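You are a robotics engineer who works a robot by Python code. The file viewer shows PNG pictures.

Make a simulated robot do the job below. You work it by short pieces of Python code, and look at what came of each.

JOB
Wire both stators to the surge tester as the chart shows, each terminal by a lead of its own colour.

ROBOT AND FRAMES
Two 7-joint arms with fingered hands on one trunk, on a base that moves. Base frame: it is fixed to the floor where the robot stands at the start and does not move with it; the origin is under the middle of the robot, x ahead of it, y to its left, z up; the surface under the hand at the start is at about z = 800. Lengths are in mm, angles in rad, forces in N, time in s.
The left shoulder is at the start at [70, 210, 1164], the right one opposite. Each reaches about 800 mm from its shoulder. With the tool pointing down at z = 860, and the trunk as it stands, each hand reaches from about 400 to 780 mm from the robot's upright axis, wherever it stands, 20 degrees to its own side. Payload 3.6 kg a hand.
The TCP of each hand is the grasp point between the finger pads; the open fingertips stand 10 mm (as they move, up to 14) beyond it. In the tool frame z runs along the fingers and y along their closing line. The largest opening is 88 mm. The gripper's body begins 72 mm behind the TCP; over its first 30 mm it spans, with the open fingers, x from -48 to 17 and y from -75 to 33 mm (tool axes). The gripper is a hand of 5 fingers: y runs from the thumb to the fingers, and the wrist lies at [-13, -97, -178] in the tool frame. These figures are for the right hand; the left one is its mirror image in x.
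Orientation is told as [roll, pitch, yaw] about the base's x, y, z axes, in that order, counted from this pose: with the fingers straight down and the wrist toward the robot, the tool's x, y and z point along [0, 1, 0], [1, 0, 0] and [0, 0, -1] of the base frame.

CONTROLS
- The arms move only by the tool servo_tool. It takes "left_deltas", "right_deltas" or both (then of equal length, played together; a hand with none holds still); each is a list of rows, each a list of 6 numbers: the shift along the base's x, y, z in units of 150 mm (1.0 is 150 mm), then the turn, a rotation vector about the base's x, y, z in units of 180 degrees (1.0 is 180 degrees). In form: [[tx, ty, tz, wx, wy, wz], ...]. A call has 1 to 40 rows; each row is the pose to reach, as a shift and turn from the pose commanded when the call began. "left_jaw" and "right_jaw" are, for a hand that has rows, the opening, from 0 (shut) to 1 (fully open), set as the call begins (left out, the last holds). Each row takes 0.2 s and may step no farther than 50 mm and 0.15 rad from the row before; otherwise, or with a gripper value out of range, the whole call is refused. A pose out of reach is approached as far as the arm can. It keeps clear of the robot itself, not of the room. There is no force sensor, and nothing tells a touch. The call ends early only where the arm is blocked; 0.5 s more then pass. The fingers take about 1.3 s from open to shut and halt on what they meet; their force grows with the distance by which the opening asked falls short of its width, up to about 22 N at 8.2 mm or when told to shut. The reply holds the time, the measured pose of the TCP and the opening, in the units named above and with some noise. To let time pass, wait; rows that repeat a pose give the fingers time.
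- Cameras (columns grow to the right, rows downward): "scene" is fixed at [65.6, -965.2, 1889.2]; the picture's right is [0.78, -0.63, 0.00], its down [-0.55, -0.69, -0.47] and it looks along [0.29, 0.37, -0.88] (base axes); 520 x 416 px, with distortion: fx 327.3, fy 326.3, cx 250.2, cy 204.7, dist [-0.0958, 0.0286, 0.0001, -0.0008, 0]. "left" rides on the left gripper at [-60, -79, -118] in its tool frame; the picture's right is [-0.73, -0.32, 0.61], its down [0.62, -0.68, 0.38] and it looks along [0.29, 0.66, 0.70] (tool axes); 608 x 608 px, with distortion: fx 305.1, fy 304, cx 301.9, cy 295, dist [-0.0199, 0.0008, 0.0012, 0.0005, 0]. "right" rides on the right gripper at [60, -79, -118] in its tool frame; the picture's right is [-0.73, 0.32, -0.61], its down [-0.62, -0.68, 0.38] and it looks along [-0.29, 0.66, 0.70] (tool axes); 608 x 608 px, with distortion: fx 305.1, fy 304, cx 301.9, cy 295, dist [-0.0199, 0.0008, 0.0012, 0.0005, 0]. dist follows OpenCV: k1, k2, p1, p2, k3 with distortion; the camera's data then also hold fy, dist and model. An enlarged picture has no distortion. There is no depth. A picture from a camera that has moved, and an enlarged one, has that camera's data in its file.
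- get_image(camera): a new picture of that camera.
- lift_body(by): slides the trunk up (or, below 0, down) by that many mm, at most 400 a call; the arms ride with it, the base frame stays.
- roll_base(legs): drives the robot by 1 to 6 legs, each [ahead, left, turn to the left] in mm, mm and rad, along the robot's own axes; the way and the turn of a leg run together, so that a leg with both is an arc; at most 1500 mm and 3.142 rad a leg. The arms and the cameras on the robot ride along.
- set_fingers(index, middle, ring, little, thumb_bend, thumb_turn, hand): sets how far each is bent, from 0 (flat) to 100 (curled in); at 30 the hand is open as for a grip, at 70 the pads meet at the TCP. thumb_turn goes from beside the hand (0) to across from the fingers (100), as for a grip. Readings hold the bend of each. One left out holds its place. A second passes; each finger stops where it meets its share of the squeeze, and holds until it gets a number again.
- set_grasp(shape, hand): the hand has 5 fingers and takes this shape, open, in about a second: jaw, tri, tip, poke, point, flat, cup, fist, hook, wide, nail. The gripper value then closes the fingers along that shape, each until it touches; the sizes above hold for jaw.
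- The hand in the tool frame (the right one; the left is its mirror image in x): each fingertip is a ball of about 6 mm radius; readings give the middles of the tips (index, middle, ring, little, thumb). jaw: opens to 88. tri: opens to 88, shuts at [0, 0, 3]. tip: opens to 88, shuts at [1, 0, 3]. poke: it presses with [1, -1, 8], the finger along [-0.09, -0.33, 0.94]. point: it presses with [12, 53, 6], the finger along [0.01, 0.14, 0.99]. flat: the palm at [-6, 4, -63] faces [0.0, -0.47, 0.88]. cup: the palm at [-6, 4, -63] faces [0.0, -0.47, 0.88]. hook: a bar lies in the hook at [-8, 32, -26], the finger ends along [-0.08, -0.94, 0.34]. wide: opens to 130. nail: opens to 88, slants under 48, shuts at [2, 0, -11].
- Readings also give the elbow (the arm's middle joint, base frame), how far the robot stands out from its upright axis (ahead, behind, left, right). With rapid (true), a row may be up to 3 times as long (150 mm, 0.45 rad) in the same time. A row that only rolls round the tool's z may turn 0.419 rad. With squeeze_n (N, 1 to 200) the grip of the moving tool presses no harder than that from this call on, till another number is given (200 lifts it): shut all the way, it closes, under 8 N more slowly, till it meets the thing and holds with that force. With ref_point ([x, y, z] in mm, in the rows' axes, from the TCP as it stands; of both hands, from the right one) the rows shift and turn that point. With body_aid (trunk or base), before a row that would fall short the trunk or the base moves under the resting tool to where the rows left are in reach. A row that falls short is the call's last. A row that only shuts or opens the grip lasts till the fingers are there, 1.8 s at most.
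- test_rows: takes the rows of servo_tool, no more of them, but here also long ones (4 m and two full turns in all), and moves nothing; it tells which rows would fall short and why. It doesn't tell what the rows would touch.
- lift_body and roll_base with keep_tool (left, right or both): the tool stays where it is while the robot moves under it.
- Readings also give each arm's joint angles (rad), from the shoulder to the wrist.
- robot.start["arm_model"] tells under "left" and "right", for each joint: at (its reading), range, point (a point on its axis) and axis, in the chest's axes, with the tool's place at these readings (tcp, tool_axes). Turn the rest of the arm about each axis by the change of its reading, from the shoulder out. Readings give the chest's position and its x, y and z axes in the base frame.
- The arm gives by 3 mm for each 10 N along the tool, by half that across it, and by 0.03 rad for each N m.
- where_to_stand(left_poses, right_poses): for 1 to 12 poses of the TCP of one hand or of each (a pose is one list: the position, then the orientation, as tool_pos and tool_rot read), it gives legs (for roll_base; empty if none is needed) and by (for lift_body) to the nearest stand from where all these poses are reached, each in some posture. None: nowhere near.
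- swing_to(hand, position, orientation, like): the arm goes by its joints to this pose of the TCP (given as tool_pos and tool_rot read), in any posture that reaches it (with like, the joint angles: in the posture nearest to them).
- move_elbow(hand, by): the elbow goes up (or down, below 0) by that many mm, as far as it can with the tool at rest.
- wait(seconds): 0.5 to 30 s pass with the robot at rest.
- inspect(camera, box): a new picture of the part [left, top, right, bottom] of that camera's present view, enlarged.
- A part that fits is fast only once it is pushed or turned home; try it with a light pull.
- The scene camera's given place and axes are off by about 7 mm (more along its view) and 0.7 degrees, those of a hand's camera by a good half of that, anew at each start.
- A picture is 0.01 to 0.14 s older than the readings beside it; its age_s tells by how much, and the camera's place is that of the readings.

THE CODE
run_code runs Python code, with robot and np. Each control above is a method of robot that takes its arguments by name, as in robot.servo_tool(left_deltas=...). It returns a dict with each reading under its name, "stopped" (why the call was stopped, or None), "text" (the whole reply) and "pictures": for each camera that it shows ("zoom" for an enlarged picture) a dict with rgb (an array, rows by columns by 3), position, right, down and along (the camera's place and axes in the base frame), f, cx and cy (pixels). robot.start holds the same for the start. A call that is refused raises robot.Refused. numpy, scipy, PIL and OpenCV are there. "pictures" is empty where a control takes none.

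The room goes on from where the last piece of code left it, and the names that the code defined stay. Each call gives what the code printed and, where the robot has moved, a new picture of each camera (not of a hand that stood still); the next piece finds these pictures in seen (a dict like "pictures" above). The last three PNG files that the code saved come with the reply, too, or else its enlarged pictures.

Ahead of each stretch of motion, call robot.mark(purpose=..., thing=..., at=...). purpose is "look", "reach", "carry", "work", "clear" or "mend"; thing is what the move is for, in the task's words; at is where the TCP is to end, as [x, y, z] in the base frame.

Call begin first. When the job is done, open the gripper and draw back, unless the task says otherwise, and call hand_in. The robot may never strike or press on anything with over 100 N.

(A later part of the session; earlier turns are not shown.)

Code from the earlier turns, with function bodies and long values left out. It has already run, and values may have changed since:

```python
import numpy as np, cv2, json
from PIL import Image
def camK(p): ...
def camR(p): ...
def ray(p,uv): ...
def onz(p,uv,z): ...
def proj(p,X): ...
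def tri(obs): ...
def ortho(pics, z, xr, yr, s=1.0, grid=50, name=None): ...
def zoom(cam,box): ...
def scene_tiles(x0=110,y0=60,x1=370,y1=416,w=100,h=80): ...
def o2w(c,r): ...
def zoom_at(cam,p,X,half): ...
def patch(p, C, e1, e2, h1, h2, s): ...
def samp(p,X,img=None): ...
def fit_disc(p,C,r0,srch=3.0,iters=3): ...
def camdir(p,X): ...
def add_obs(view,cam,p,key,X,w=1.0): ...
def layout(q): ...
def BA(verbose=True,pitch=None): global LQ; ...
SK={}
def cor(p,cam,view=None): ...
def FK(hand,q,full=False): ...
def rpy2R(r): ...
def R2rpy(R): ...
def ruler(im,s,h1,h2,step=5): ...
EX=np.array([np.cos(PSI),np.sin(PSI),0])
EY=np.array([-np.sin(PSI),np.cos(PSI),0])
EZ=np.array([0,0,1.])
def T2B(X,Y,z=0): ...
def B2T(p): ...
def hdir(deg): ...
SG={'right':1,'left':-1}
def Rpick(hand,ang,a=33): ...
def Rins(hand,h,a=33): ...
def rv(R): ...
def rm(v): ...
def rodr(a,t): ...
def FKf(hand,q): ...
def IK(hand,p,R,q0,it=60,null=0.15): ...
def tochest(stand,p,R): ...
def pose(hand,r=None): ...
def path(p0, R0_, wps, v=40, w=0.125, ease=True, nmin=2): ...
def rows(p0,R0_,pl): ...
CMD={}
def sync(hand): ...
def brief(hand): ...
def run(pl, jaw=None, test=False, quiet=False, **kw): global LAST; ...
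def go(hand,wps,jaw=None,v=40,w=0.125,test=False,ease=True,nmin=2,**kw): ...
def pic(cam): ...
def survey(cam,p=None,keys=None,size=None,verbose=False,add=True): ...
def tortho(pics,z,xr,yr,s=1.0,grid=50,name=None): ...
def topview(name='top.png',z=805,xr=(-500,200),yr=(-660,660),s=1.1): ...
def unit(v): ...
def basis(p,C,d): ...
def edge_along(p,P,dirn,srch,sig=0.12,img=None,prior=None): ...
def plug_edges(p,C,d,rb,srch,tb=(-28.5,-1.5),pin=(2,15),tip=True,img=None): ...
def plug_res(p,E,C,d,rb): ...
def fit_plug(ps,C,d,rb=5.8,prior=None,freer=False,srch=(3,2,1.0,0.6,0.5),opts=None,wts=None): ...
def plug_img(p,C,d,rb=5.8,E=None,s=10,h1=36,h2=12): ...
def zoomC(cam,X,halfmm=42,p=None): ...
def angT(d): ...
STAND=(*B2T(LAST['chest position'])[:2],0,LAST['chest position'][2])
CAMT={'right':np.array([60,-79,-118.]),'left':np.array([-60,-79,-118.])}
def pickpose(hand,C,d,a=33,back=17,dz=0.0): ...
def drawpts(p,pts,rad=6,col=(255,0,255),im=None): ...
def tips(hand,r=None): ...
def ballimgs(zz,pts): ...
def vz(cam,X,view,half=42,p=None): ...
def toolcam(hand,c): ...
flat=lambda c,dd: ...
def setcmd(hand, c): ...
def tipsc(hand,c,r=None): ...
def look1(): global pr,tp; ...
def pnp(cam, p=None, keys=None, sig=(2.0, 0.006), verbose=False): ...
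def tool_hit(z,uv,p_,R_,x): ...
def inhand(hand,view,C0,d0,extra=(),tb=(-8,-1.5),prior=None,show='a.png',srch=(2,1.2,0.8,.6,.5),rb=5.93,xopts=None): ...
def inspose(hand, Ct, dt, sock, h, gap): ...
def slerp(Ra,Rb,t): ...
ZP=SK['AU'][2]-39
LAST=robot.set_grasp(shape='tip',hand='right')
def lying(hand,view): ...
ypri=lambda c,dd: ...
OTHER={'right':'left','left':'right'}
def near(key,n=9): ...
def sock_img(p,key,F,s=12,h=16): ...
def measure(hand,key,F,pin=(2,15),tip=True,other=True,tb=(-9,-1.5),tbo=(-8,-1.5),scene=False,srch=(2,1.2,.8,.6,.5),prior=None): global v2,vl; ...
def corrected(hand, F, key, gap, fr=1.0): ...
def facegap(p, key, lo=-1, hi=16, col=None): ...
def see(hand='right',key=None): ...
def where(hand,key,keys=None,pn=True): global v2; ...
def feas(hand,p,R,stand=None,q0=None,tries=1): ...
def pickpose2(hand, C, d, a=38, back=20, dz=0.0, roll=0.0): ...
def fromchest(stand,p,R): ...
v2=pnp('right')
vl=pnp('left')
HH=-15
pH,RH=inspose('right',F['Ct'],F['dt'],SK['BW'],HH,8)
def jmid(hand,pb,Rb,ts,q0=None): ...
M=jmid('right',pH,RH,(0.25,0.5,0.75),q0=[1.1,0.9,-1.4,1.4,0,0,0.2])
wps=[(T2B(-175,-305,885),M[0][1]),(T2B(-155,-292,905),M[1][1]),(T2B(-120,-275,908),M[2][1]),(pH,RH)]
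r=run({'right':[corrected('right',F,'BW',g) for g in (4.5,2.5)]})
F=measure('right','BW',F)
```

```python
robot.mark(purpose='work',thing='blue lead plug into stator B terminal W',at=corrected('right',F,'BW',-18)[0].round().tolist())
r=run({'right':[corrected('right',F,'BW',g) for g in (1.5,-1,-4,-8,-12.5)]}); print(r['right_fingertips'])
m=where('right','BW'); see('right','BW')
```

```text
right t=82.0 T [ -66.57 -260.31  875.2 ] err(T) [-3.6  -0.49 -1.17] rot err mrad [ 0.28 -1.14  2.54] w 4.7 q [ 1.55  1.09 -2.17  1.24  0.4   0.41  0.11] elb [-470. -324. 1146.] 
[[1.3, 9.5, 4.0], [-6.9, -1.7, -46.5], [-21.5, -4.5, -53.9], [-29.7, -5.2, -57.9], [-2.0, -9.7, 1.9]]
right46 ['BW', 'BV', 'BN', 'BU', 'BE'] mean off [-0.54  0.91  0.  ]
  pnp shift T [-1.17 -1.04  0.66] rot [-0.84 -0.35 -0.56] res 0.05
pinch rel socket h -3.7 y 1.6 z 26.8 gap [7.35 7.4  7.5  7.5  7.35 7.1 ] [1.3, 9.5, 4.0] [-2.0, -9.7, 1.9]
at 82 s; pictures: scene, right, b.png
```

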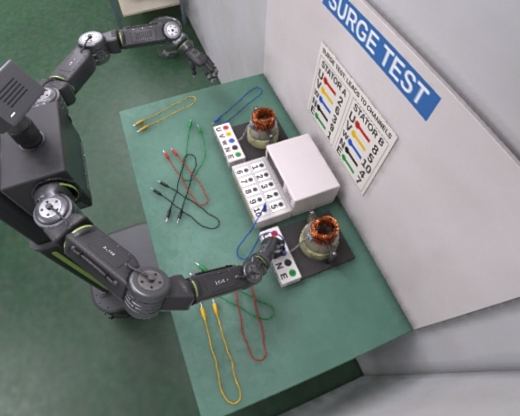

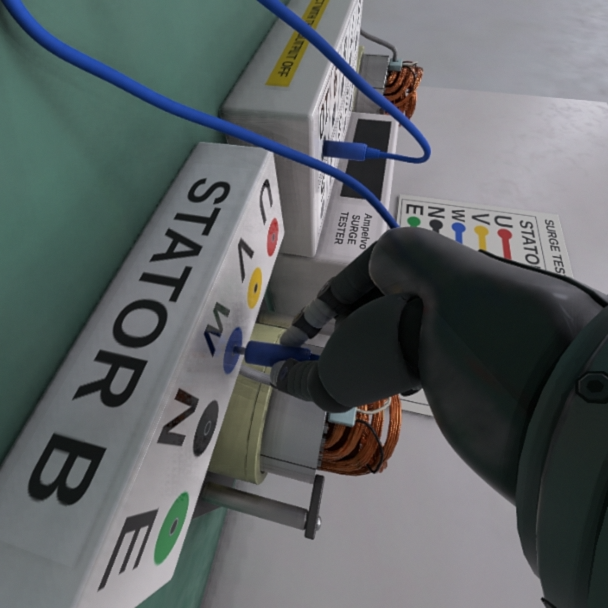

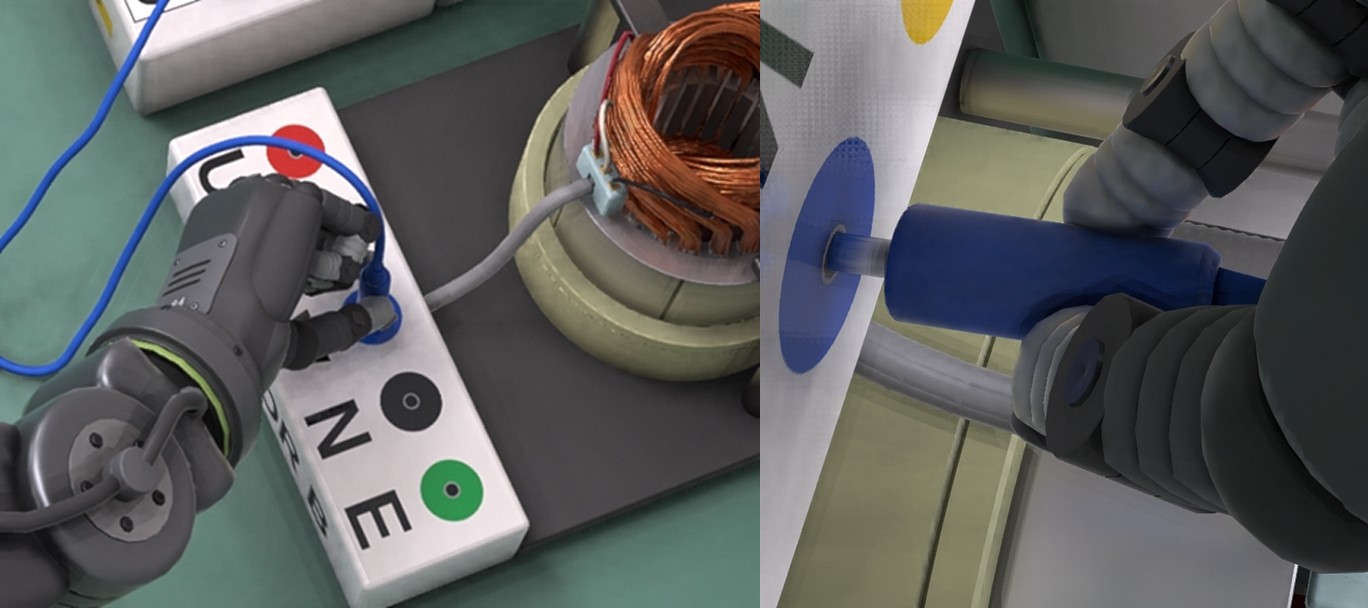

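```python
p0,Rr=CMD['right']; hh=hdir(HH); cxy=-m*[1,1,0]*0.85
r=run({'right':[(p0+cxy*0.7,Rr),(p0+cxy-1*EZ,Rr)]+[(p0+cxy-g*EZ+max(0,g-3)*0.13*hh,Rr) for g in (3,6,9,12,14.5)]},squeeze_n=22)
m=where('right','BW'); see('right','BW')
```

```text
right t=83.9 T [ -63.85 -260.91  867.8 ] err(T) [-4.97  1.45  5.93] rot err mrad [ 3.99 -8.29  2.17] w 3.2 q [ 1.49  1.06 -2.13  1.19  0.42  0.44  0.09] elb [-462. -321. 1134.] 
right47 ['BV', 'BN', 'BU', 'BE'] mean off [ 2.54 -0.89  0.  ]
  pnp shift T [-0.86  0.22 -0.41] rot [0.7  0.88 1.6 ] res 0.02
pinch rel socket h -1.6 y 1.3 z 18.8 gap [6.   6.1  6.1  6.25 6.15 6.15] [1.1, 8.6, 3.2] [-7.8, -9.0, 1.2]
at 84 s; pictures: scene, right, b.png
```

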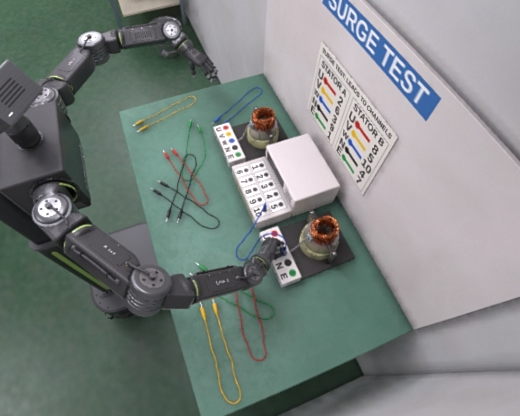

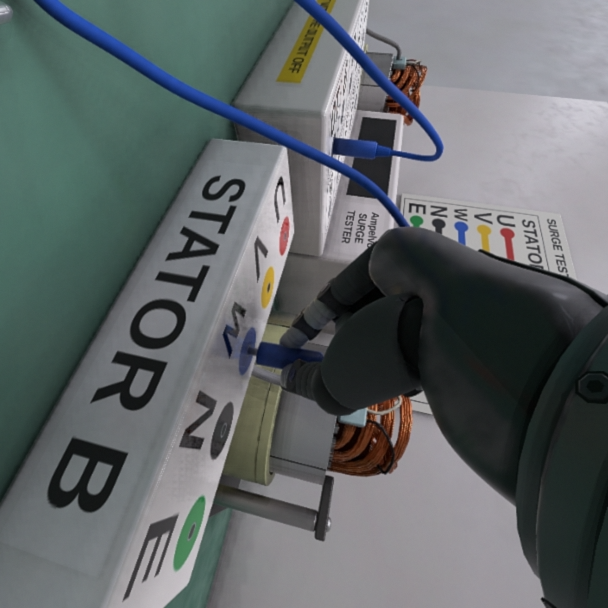

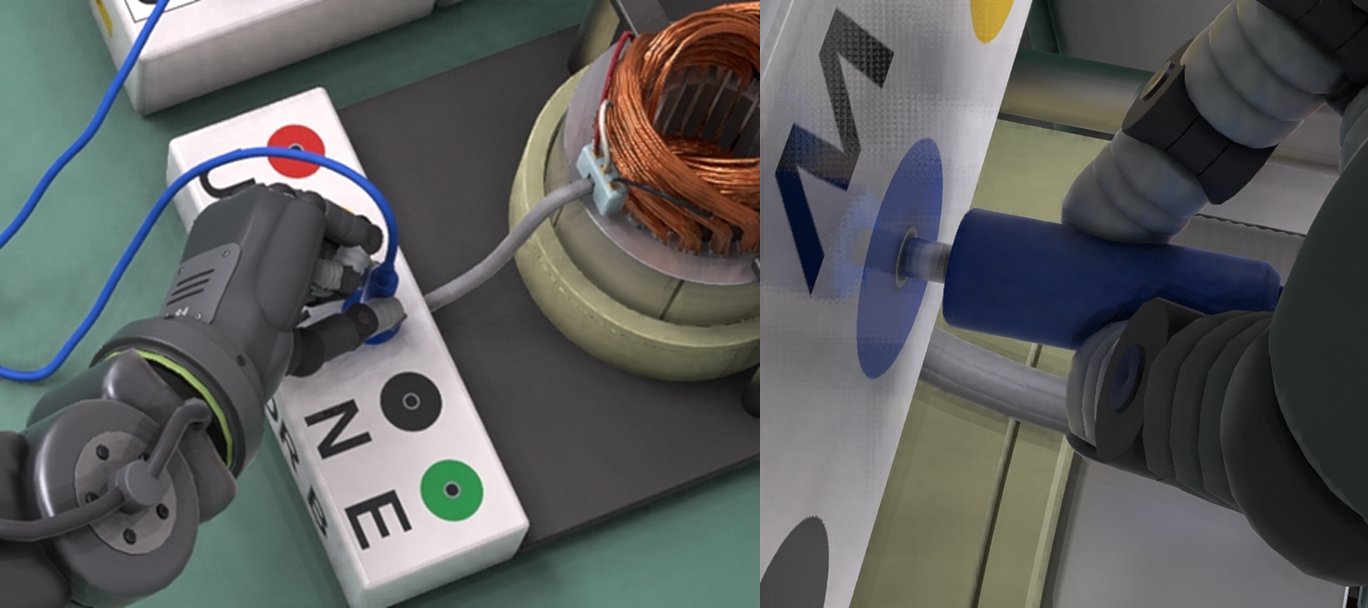

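```python
def lean(hand,key,gap,other=True,tb=(-11,-1.5)):
    global vl
    p=vz(hand,SK[key]+(gap+10)*EZ,v2,30); ps=[p]; o=[dict(tb=tb,pin=None,tip=False)]
    if other:
        vl=pnp(OTHER[hand],keys=list(dict.fromkeys(near(key,7)+['AU','AE','1','10','BE']))); ps.append(vz(OTHER[hand],SK[key]+(gap+10)*EZ,vl,30)); o.append(dict(tb=(-7,-1.5),pin=None,tip=False))
    def pri(c,d):
        x=c+d*((SK[key][2]-5-c[2])/d[2])-SK[key]; return np.r_[x[:2]/0.25,d[:2]/0.15]
    G=fit_plug(ps,SK[key]+gap*EZ,-EZ,rb=5.9,opts=o,prior=pri,srch=(2,1.5,1,.7,.6))
    c=cor(pic(hand),hand,v2); pt,Rt=toolcam(hand,c); y=unit(Rt[:,1]*[1,1,0]); h_=unit(Rt[:,2]*[1,1,0]); h_=unit(h_-y*(h_@y))
    print('top leans h %.1f y %.1f deg, gap %.2f'%(np.degrees(-G['d']@h_),np.degrees(-G['d']@y),G['C'][2]-SK[key][2]),G['info'])
    G['C']=G['C']; ims=[]
    for q in ps:
        S_=SK[key]; SK[key]=S_; ims.append(sock_img(q,key,G,s=12,h=16))
    Image.fromarray(np.hstack(ims)).save('a.png'); return G
G=lean('right','BW',6.1)
```

```text
left48 ['BV', 'BU', '10', '5', 'AU', 'AE', '1'] mean off [-0.45 -2.63  0.  ]
  pnp shift T [ 0.21 -0.    0.7 ] rot [1.82 2.95 1.22] res 0.07
top leans h 2.1 y 2.1 deg, gap 5.76 [{'b': (19, 20, 0.02), 'f': (8, 8, 0.05)}, {'b': (5, 12, -0.14), 'f': (8, 8, -0.05)}]
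at 84 s; pictures: a.png
```

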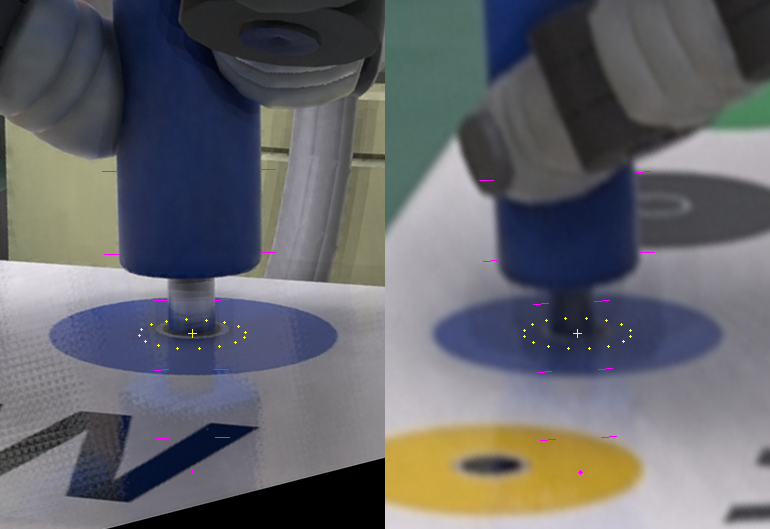

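```python
p0,Rr=CMD['right']; yy=unit(Rr[:,1]*[1,1,0]); u=-unit(0.8*hh+yy)
r=run({'right':[(p0+u*g,Rr) for g in (1.5,3,4.5,5.5)]})
m=where('right','BW'); see('right','BW')
```

```text
right t=85.1 T [ -66.74 -262.36  864.3 ] err(T) [-3.42  3.25  2.43] rot err mrad [ 7.84 -6.02  5.54] w 3.1 q [ 1.49  1.07 -2.13  1.19  0.42  0.45  0.09] elb [-467. -321. 1135.] 
right49 ['BN', 'BU', 'BE'] mean off [-5.14  0.41  0.  ]
  pnp shift T [-0.92 -0.44  1.39] rot [ 0.21 -1.47  2.5 ] res 0.01
pinch rel socket h -3.1 y -1.0 z 15.5 gap [2.35 2.3  2.3  2.15 2.1  2.1 ] [1.0, 8.2, 4.1] [-7.0, -8.2, 1.1]
at 85 s; pictures: scene, right, b.png
```

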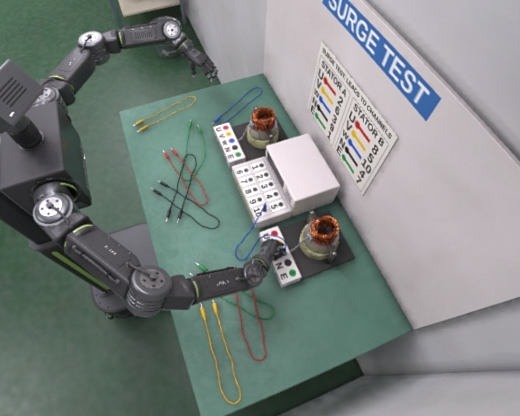

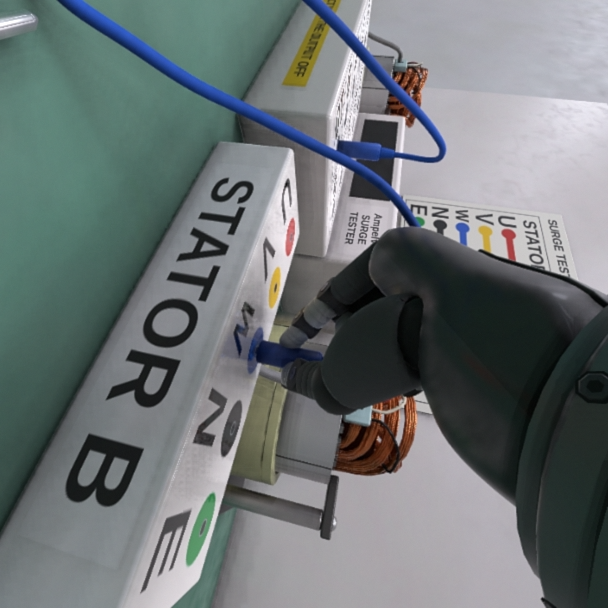

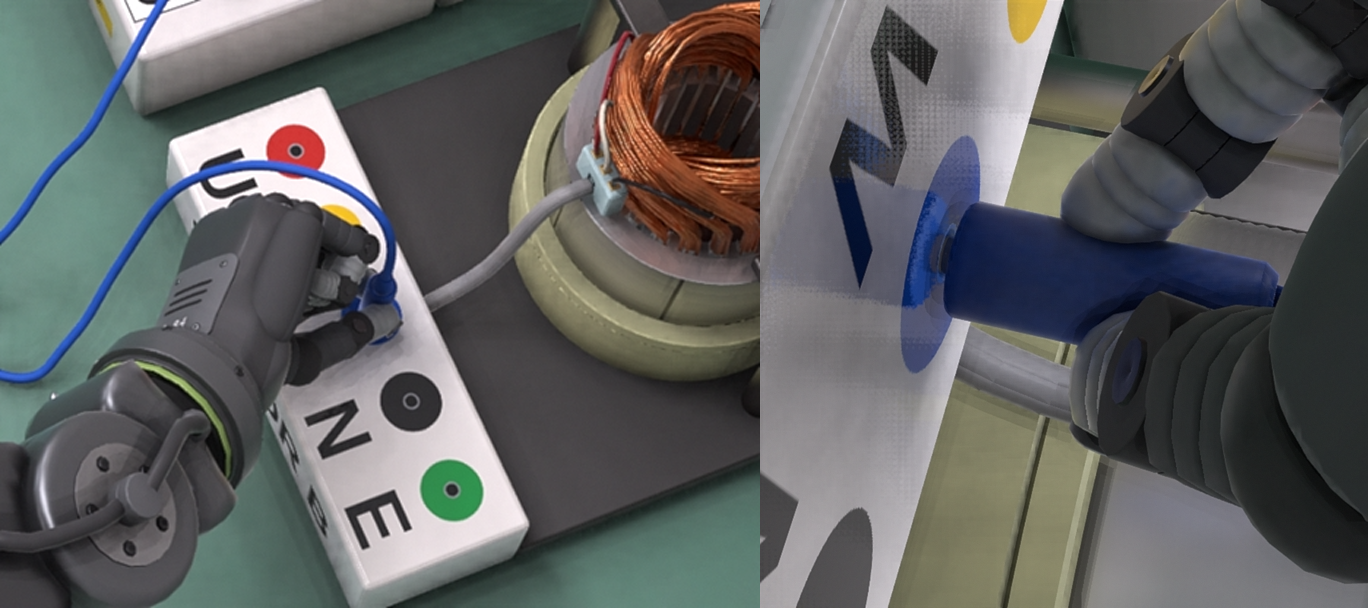

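```python
p0,Rr=CMD['right']
r=run({'right':[(p0-g*EZ,Rr) for g in (2,4,5)]})
m=where('right','BW'); see('right','BW')
Image.fromarray(sock_img(vz('right',SK['BW'],v2,20),'BW',None,s=20,h=10)).save('a.png')
```

```text
right t=86.2 T [ -65.23 -262.82  860.  ] err(T) [-1.91  2.79  3.13] rot err mrad [ 7.07 -9.07  6.26] w 3.1 q [ 1.46  1.06 -2.12  1.18  0.43  0.45  0.07] elb [-464. -323. 1132.] 
right50 ['BV', 'BN', 'BU', 'BE'] mean off [ 4.44 -0.5   0.  ]
  pnp shift T [-1.26 -0.14 -0.56] rot [-0.23  1.17  1.18] res 0.03
pinch rel socket h -3.5 y -1.1 z 12.6 gap [0.45 0.4  0.35 0.4  0.4  0.45] [1.0, 8.2, 4.1] [-7.8, -7.7, 1.2]
at 86 s; pictures: scene, b.png, a.png
```

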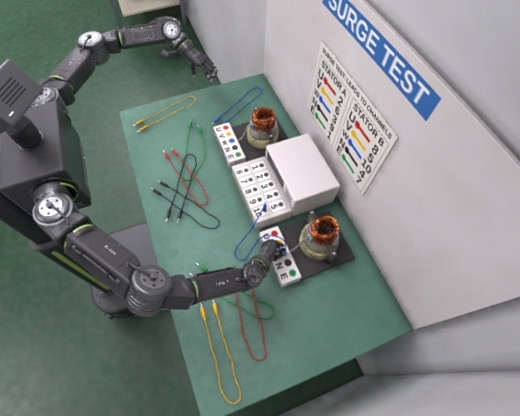

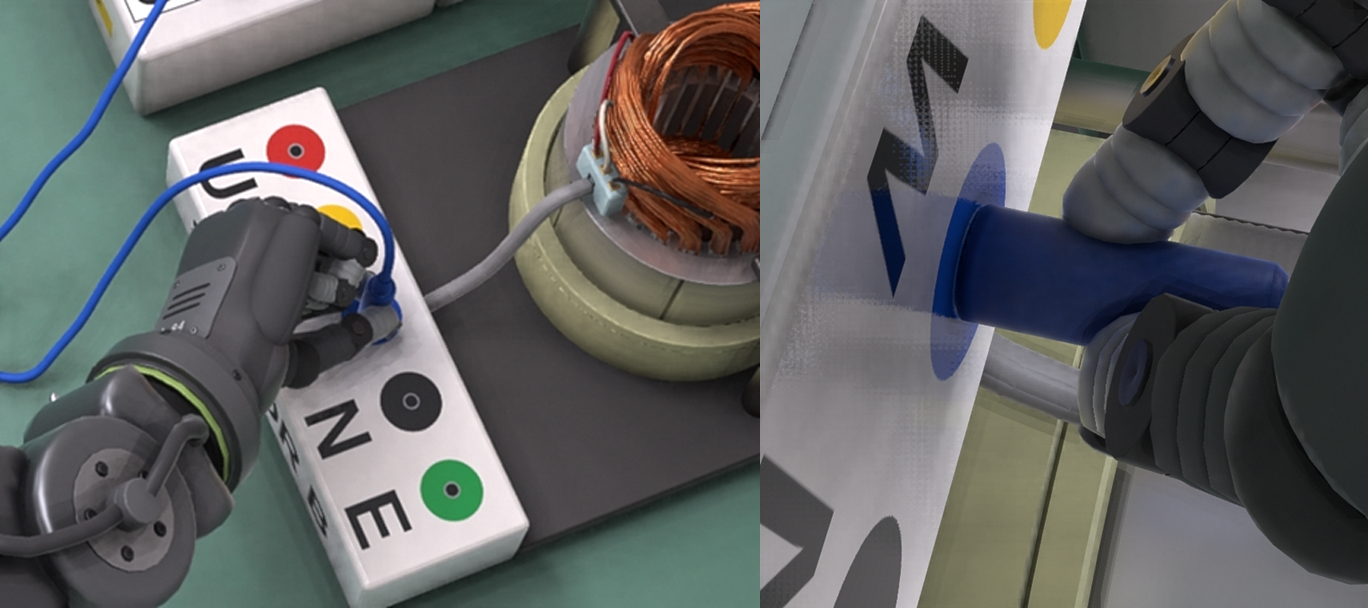

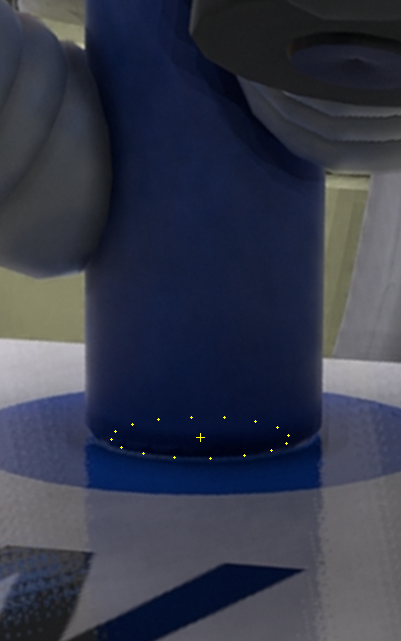

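```python
p0,Rr=CMD['right']
robot.mark(purpose='work',thing='light pull on the blue plug in terminal W',at=(p0+12*EZ).round().tolist())
r=run({'right':[(p0+g*EZ+t*4*yy,Rr) for g,t in ((4,0.4),(8,0.8),(11,1),(13,1))]},squeeze_n=6)
m=where('right','BW')
p0,Rr=CMD['right']
robot.mark(purpose='clear',thing='blue plug in stator B terminal W',at=(p0-70*hh+30*EZ).round().tolist())
r=run({'right':[(p0,Rr)]+path(p0,Rr,[(p0-30*hh+6*EZ,Rr),(p0-75*hh+35*EZ,Rr)],v=30)},jaw={'right':19/88},squeeze_n=8)
o=topview(z=805,xr=(-500,100),yr=(-660,300),s=1.45)
```

```text
right t=87.7 T [ -65.67 -262.44  864.6 ] err(T) [-3.39 -0.69 -5.27] rot err mrad [3.83 2.5  3.99] w 2.5 q [ 1.51  1.07 -2.14  1.21  0.4   0.42  0.11] elb [-469. -323. 1141.] 
right51 ['BW', 'BV', 'BN', 'BU', 'BE'] mean off [-0.92 -0.48  0.  ]
  pnp shift T [0.09 0.5  0.14] rot [ 0.22 -0.23  0.19] res 0.05
pinch rel socket h -2.5 y -0.6 z 17.0 gap [ 0.85  0.75 -0.05  0.45  0.4   0.4 ] [2.7, 8.1, 4.0] [-5.0, -9.8, 2.7]
right t=90.2 T [-136.35 -243.31  901.  ] err(T) [-1.63 -0.97 -3.87] rot err mrad [-1.1  -1.43  0.46] w 20.8 q [ 1.76  1.35 -2.28  1.66  0.21  0.22  0.19] elb [-543. -361. 1164.]
at 90 s; pictures: scene, right, top.png
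```

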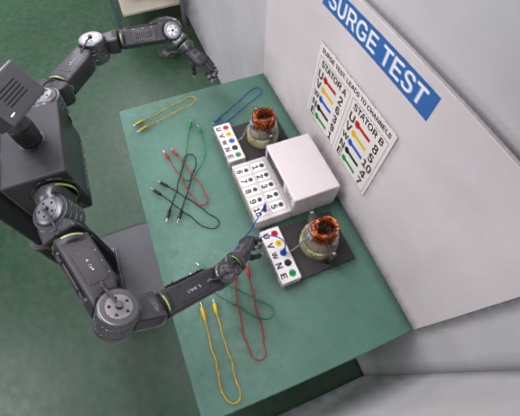

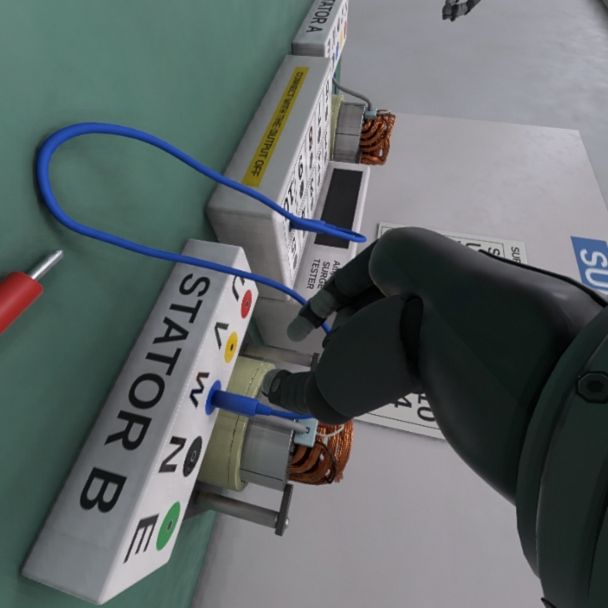

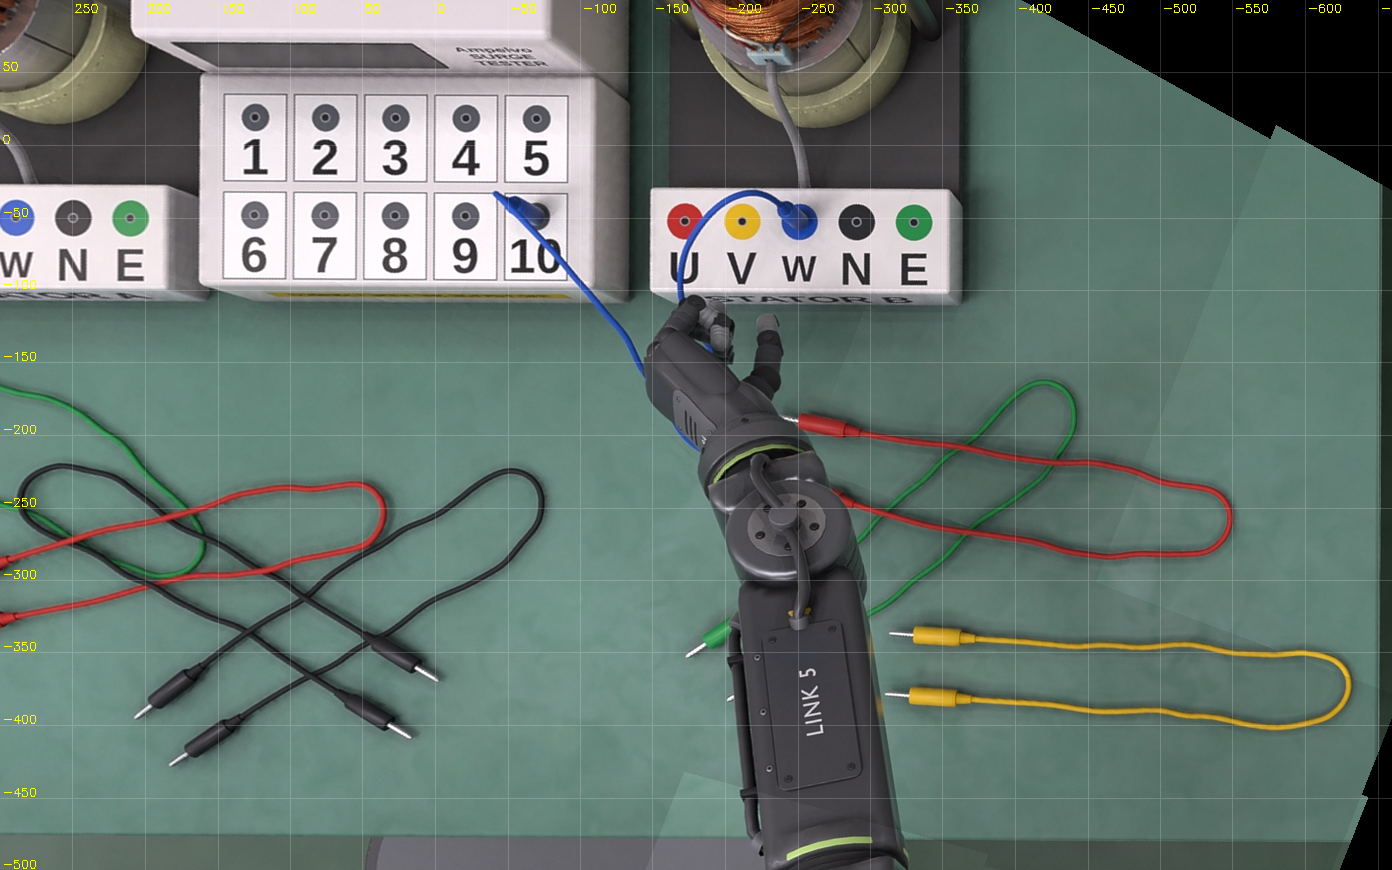

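```python
def flatp(z=None): return lambda c,dd:np.array([dd[2]/0.005,(c[2]-(z or ZP))/0.05])
def find(X,Y,ang,show='a.png'):
    C=T2B(X,Y,ZP); d=hdir(ang); zs=zoomC('scene',C-10*d)
    F=fit_plug([zs],C,d,rb=5.88,prior=flatp(),srch=(4,3,2,1.2,.8,.6)); print('scene fit',B2T(F['C']),round(angT(F['d']),1),F['info'])
    if show: Image.fromarray(plug_img(zs,F['C'],F['d'],5.9,F['E'][0],h1=45,h2=25)).save(show)
    return F['C'],F['d']
A_=38; BACK=21
def resync(hand,pn=True):
    global v2
    if pn: v2=pnp(hand)
    setcmd(hand,cor(pic(hand),hand,v2))
def approach(hand,Pg,via=(),thing='',a=None,roll=3,up=35,test=True,jaw=19,v=42):
    pG,RG=pickpose2(hand,*Pg,a=a or A_,back=BACK,roll=roll); p0,Rr=CMD[hand]
    wps=[(p,R if not np.isscalar(R) else slerp(Rr,RG,R)) for p,R in via]+[(pG+up*EZ,RG)]
    if not go(hand,wps+[(pG,RG)],v=v,w=0.14,test=True): return False
    robot.mark(purpose='reach',thing=thing,at=pG.round().tolist())
    go(hand,wps,v=v,w=0.14,jaw=jaw,squeeze_n=8); return True
def refit(hand,Pg,show='b.png',pitch=0.0,z=None):
    resync(hand); zr=vz(hand,Pg[0]-4*Pg[1],v2,40); d0_=Pg[1]
    pr_=lambda c,dd:np.array([(dd[2]-pitch)/0.005,(c[2]-(z or ZP))/0.05,np.cross(d0_,dd)[2]/0.03])
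    F=fit_plug([zr],*Pg,rb=5.92,opts=[dict(tb=(-6,-1.5))],prior=pr_,srch=(3.5,2.5,1.8,1.2,.8,.6)); print('hand fit',B2T(F['C']),round(angT(F['d']),1),F['info'])
    if show: Image.fromarray(plug_img(zr,F['C'],F['d'],5.9,F['E'][0],h1=45,h2=25)).save(show)
    return F['C'],F['d']
resync('right')
Pg=find(-378,-325,86)
p0,Rr=CMD['right']
if approach('right',Pg,via=[(T2B(-240,-300,915),0.45)],thing='yellow lead plug'):
    Pg=refit('right',Pg)
```

```text
right52 ['5', '8', '9', 'BU', 'BV', 'BW', 'BN', 'BE'] mean off [-3.56  0.04  0.  ]
  pnp shift T [-1.41 -0.9   0.98] rot [-0.39 -2.3  -1.01] res 0.04
scene fit [-379.69 -328.35  806.93] 87.5 [{'b': (56, 56, -0.07), 'p': (2, 20, -0.28), 'f': (8, 8, 0.02), 't': (0, 3, -0.38)}]
17 rows: every row is in reach
right t=94.0 T [-377.85 -351.98  843.6 ] err(T) [ 2.44 -0.8  -0.18] rot err mrad [-6.75 -4.27 -2.96] w 20.8 q [ 1.69  1.88 -2.23  1.56 -0.54  0.79  2.42] elb [-701. -362. 1131.] 
right53 ['1', '6', '7', '2', '3', '8', '9', '5', 'BU', 'BV', 'BW', 'BN', 'BE'] mean off [1.82 0.71 0.  ]
  pnp shift T [-1.05 -0.42 -0.88] rot [-0.31 -1.77 -0.43] res 0.08
hand fit [-379.2  -328.36  806.93] 86.3 [{'b': (10, 10, 0.06), 'p': (27, 28, 0.02), 'f': (8, 8, 0.0), 't': (3, 3, -0.02)}]
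at 94 s; pictures: scene, right, a.png, b.png
```

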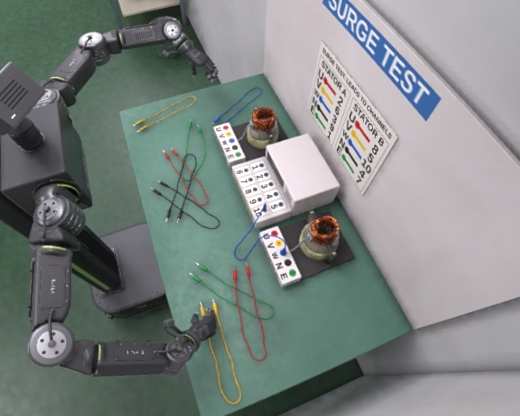

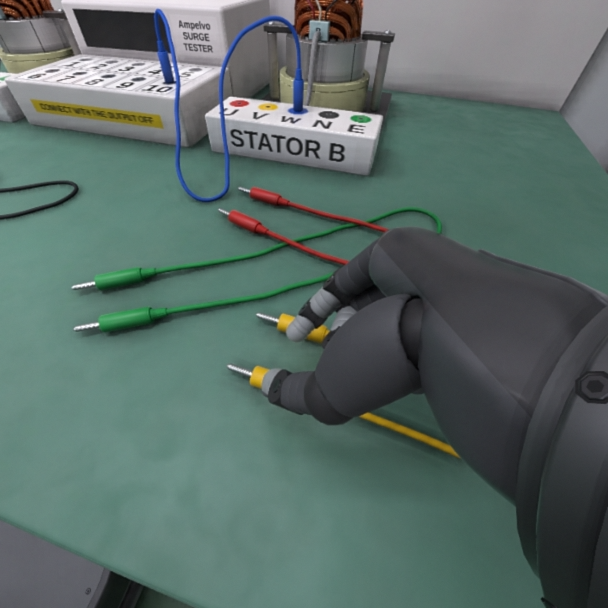

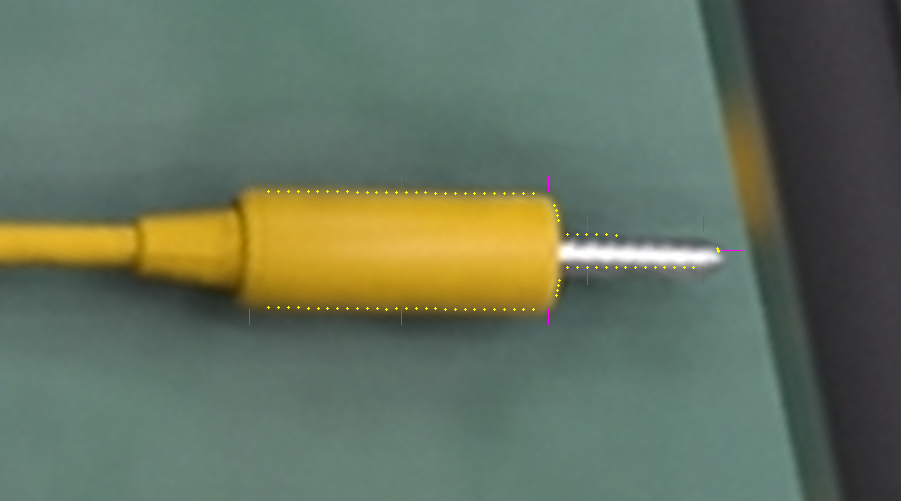

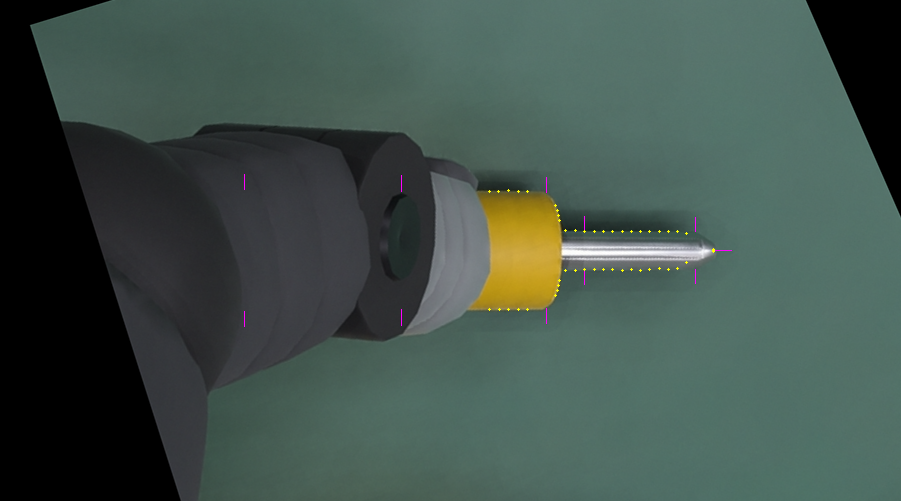

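```python
def grab(hand,Pg,a=None,roll=3,dz=-0.8,dy=0.0,back=None,show='a.png',jaw=None):
    global v2
    a=a or A_; back=back or BACK
    pG,RG=pickpose2(hand,*Pg,a=a,back=back,roll=roll,dz=dz); pG=pG+dy*unit(RG[:,1]*[1,1,0])
    go(hand,[(pG+12*EZ,RG),(pG,RG)],v=13,jaw=jaw); print('  open tips',LAST[hand+'_fingertips'][0],LAST[hand+'_fingertips'][4])
    box=[200,290,330,420] if hand=='right' else [274,290,404,420]
    z0=zoom(hand,box)['rgb']
    run({hand:[(pG,RG)]*5},jaw={hand:0},squeeze_n=8); print('  shut tips',LAST[hand+'_fingertips'][0],LAST[hand+'_fingertips'][4])
    v2=pnp(hand); ar=np.radians(a); d0=np.array([SG[hand]*np.cos(ar),0,np.sin(ar)])
    pt,Rt=toolcam(hand,cor(pic(hand),hand,v2))
    def pri(c,dd):
        g=c-back*dd; return np.array([(g[1]-0.3)/0.7,dd[1]/0.04,((Rt@dd)[2]-Pg[1][2])/0.03])
    F=inhand(hand,v2,np.array([0,0.5,4.0])+back*d0,d0,tb=(-11,-1.5),prior=pri,show=None,srch=(3.5,2.5,1.8,1.2,.8,.6,.5))
    z1=zoom(hand,box)['rgb']
    Image.fromarray(np.vstack([np.hstack([z0,z1]),cv2.resize(plug_img(F['ps'][0],F['C'],F['d'],5.9,F['E'][0],s=16,h1=38,h2=9),(1216,289))])).save(show)
    g=F['Ct']; dd=F['dt']; b=np.array([0.3*SG[hand],0,3.0]); t=(g-b)@dd; off=g-t*dd-b; print('  grip %.1f behind the face, off the line %.1f'%(t,off@unit(np.array([-SG[hand]*dd[2],0,abs(dd[0])]))))
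    return F
F=grab('right',Pg)
```

```text
right t=95.7 T [-379.32 -352.98  809.8 ] err(T) [ 0.97 -1.81  1.81] rot err mrad [ 1.21 -3.01  2.24] w 21.0 q [ 1.6   1.78 -2.33  1.48 -0.25  0.72  2.17] elb [-676. -367. 1141.] 
  open tips [0.5, 15.0, 3.0] [0.6, -15.7, 1.4]
right t=97.5 T [-380.06 -350.7   809.8 ] err(T) [0.24 0.48 1.81] rot err mrad [0.45 0.51 2.34] w 7.9 q [ 1.6   1.78 -2.33  1.48 -0.25  0.72  2.17] elb [-675. -370. 1142.] 
  shut tips [0.9, 8.7, 3.0] [-0.6, -9.9, 2.5]
right54 ['BU', 'BV', 'BW', 'BN', 'BE'] mean off [-3.18  0.89  0.  ]
  pnp shift T [-1.75 -0.78  0.83] rot [-0.21 -1.07 -1.16] res 0.06
in hand C [15.99 -1.23 16.38] d [0.783, -0.019, 0.622] a 38.4 skew -1.1 tip [30.08 -1.56 27.57] [{'b': (20, 20, 0.02), 'p': (25, 28, 0.02), 'f': (8, 8, 0.01), 't': (3, 3, -0.04)}]
  grip 20.6 behind the face, off the line 0.7
at 98 s; pictures: scene, right, a.png
```

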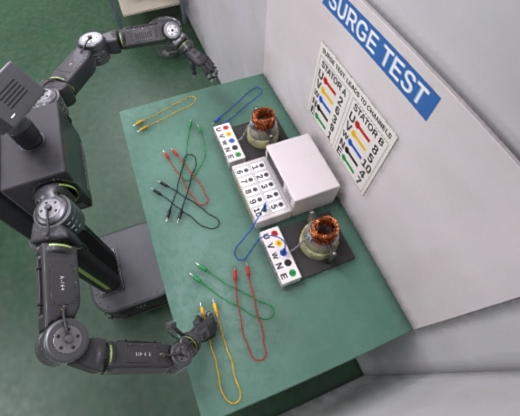

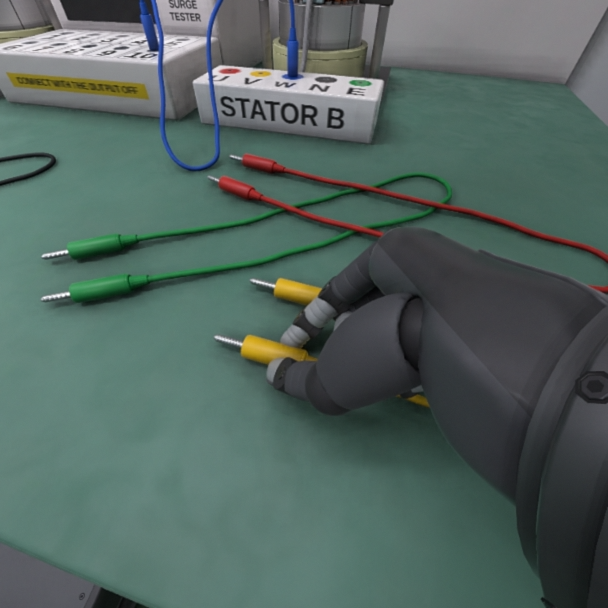

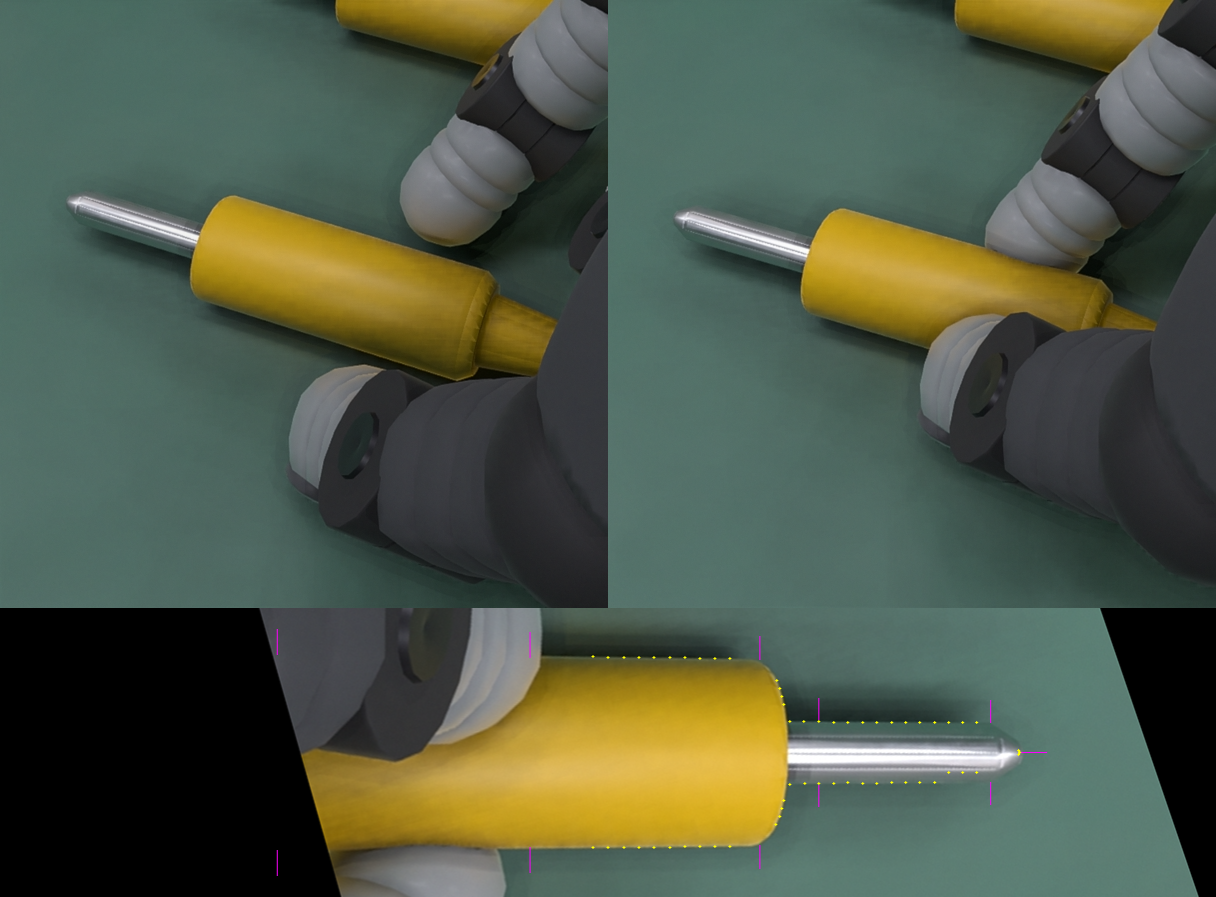

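```python
def carry(hand,F,key,h,via,thing,gap=9,v=34,lift=40,meas=True,**kw):
    global HH,KEY
    HH=h; KEY=key
    # keep the commanded pose's offset out of the plan: start from where the hand is
    p0,Rr=CMD[hand]; pH,RH=inspose(hand,F['Ct'],F['dt'],SK[key],h,gap)
    wps=[(p0+lift*EZ,Rr)]+[((p if not isinstance(p,tuple) else pH+p[0]*EX+p[1]*EY+p[2]*EZ),R if not np.isscalar(R) else slerp(Rr,RH,R)) for p,R in via]+[(pH,RH)]
    pl=[(p0+6*EZ,Rr)]+path(p0+6*EZ,Rr,wps,v,0.14)
    if not run({hand:pl},test=True): return None
    robot.mark(purpose='carry',thing=thing,at=pH.round().tolist())
    run({hand:pl}); print('  tips',LAST[hand+'_fingertips'][0],LAST[hand+'_fingertips'][4])
    if meas: return measure(hand,key,F,srch=(3.5,2.5,1.8,1.2,.8,.6,.5),**kw)
    return F
G=carry('right',F,'BV',-10,[(T2B(-260,-310,915),0.6),((-75,-32,6),1.0),((-32,-4,3),1.0)],'yellow lead plug to stator B terminal V')
if G: F=G
```

```text
21 rows: every row is in reach
right t=102.4 T [ -63.49 -223.91  895.9 ] err(T) [1.54 0.07 0.25] rot err mrad [ 4.61 -2.5  -0.29] w 5.8 q [ 1.45  1.12 -1.9   1.35 -0.22  0.34  0.56] elb [-481. -327. 1140.] 
  tips [0.9, 8.7, 2.9] [0.6, -11.5, 3.3]
right55 ['BV', 'BU', 'BW', 'BN', '10', '4', '5', '8', '7'] mean off [ 2.37 -0.12  0.  ]
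  pnp shift T [-0.36  0.69 -0.69] rot [0.3  0.57 1.97] res 0.09
left56 ['BU', '10', '5', 'AU', 'AE', '1'] mean off [ 2.17 -1.6   0.  ]
  pnp shift T [-1.25 -0.08  0.37] rot [ 0.7   2.39 -0.94] res 0.07
in hand [17.82 -0.34 16.07] a 29.3 skew 0.9 [{'b': (16, 16, 0.04), 'p': (28, 28, 0.06), 'f': (8, 8, -0.04), 't': (3, 3, 0.22)}, {'b': (14, 14, 0.04), 'p': (28, 28, 0.08), 'f': (8, 8, -0.03), 't': (0, 3, 0.3)}]
TIP-SOCKET X -4.49 Y 2.75 z 7.44 | lean X -8.6 Y 3.7 deg | face gap 25.20
at 104 s; pictures: scene, right, a.png
```

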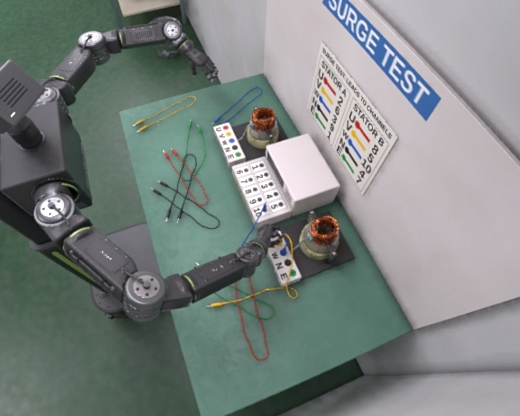

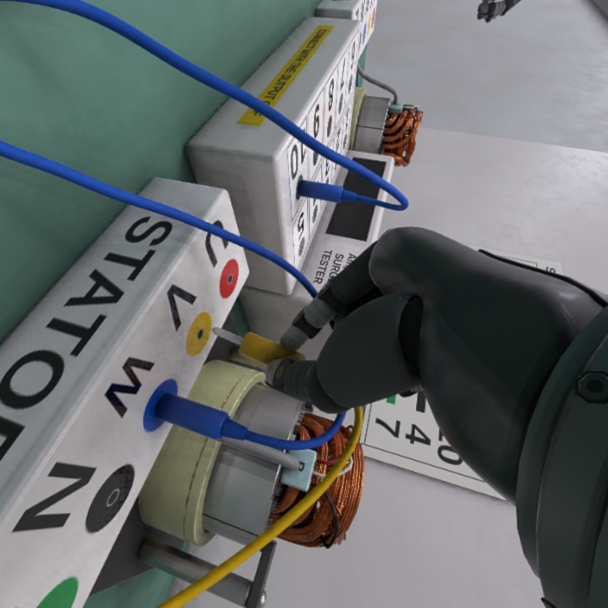

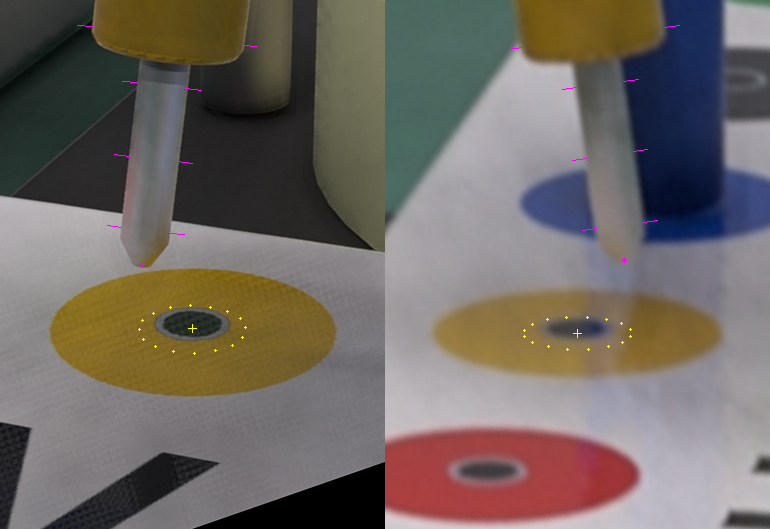

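```python
def align(hand,F,key,gap=2.5,**kw):
    ang=np.linalg.norm(np.cross(F['d'],-EZ)); n=max(2,int(np.ceil(ang/0.09))); g0=F['e'][2]
    tgt=corrected(hand,F,key,gap); p0,R0_=CMD[hand]; tipt=F['Ct']+18*F['dt']; pl=[]
    for i in range(1,n+1):
        t=i/n; R=slerp(R0_,tgt[1],t); tp_=(1-t)*(p0+R0_@tipt)+t*(tgt[0]+tgt[1]@tipt); pl.append((tp_-R@tipt,R))
    run({hand:pl}); return measure(hand,key,F,**kw)
F=align('right',F,'BV')
z=zoom('scene',[195,200,325,330]); Image.fromarray(z['rgb']).resize((1040,832),Image.LANCZOS).save('b.png')
```

```text
right t=104.6 T [ -66.43 -223.6   889.4 ] err(T) [ 0.36  0.41 -1.01] rot err mrad [ 5.98 -0.63 -2.26] w 5.7 q [ 1.2   1.16 -1.62  1.41 -0.14  0.24  0.26] elb [-494. -338. 1110.] 
right57 ['BV', 'BU', 'BW', 'BN'] mean off [ 1.78 -1.62  0.  ]
  pnp shift T [-1.77  1.02 -0.04] rot [ 1.03  0.8  -0.35] res 0.08
left58 ['BV', 'BU', 'BW', '10', '5', 'AU', 'AE', '1'] mean off [ 2.2  -1.75  0.  ]
  pnp shift T [-1.25 -0.02  0.46] rot [ 0.71  2.62 -0.87] res 0.08
in hand [18.11 -0.34 15.72] a 28.0 skew 0.7 [{'b': (16, 16, 0.05), 'p': (28, 28, 0.06), 'f': (8, 8, -0.13), 't': (0, 3, 0.52)}, {'b': (14, 14, 0.04), 'p': (28, 28, 0.05), 'f': (8, 8, 0.1), 't': (0, 3, 0.35)}]
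TIP-SOCKET X -1.02 Y -1.26 z 2.12 | lean X -1.6 Y 0.0 deg | face gap 20.11
at 105 s; pictures: scene, right, a.png, b.png
```

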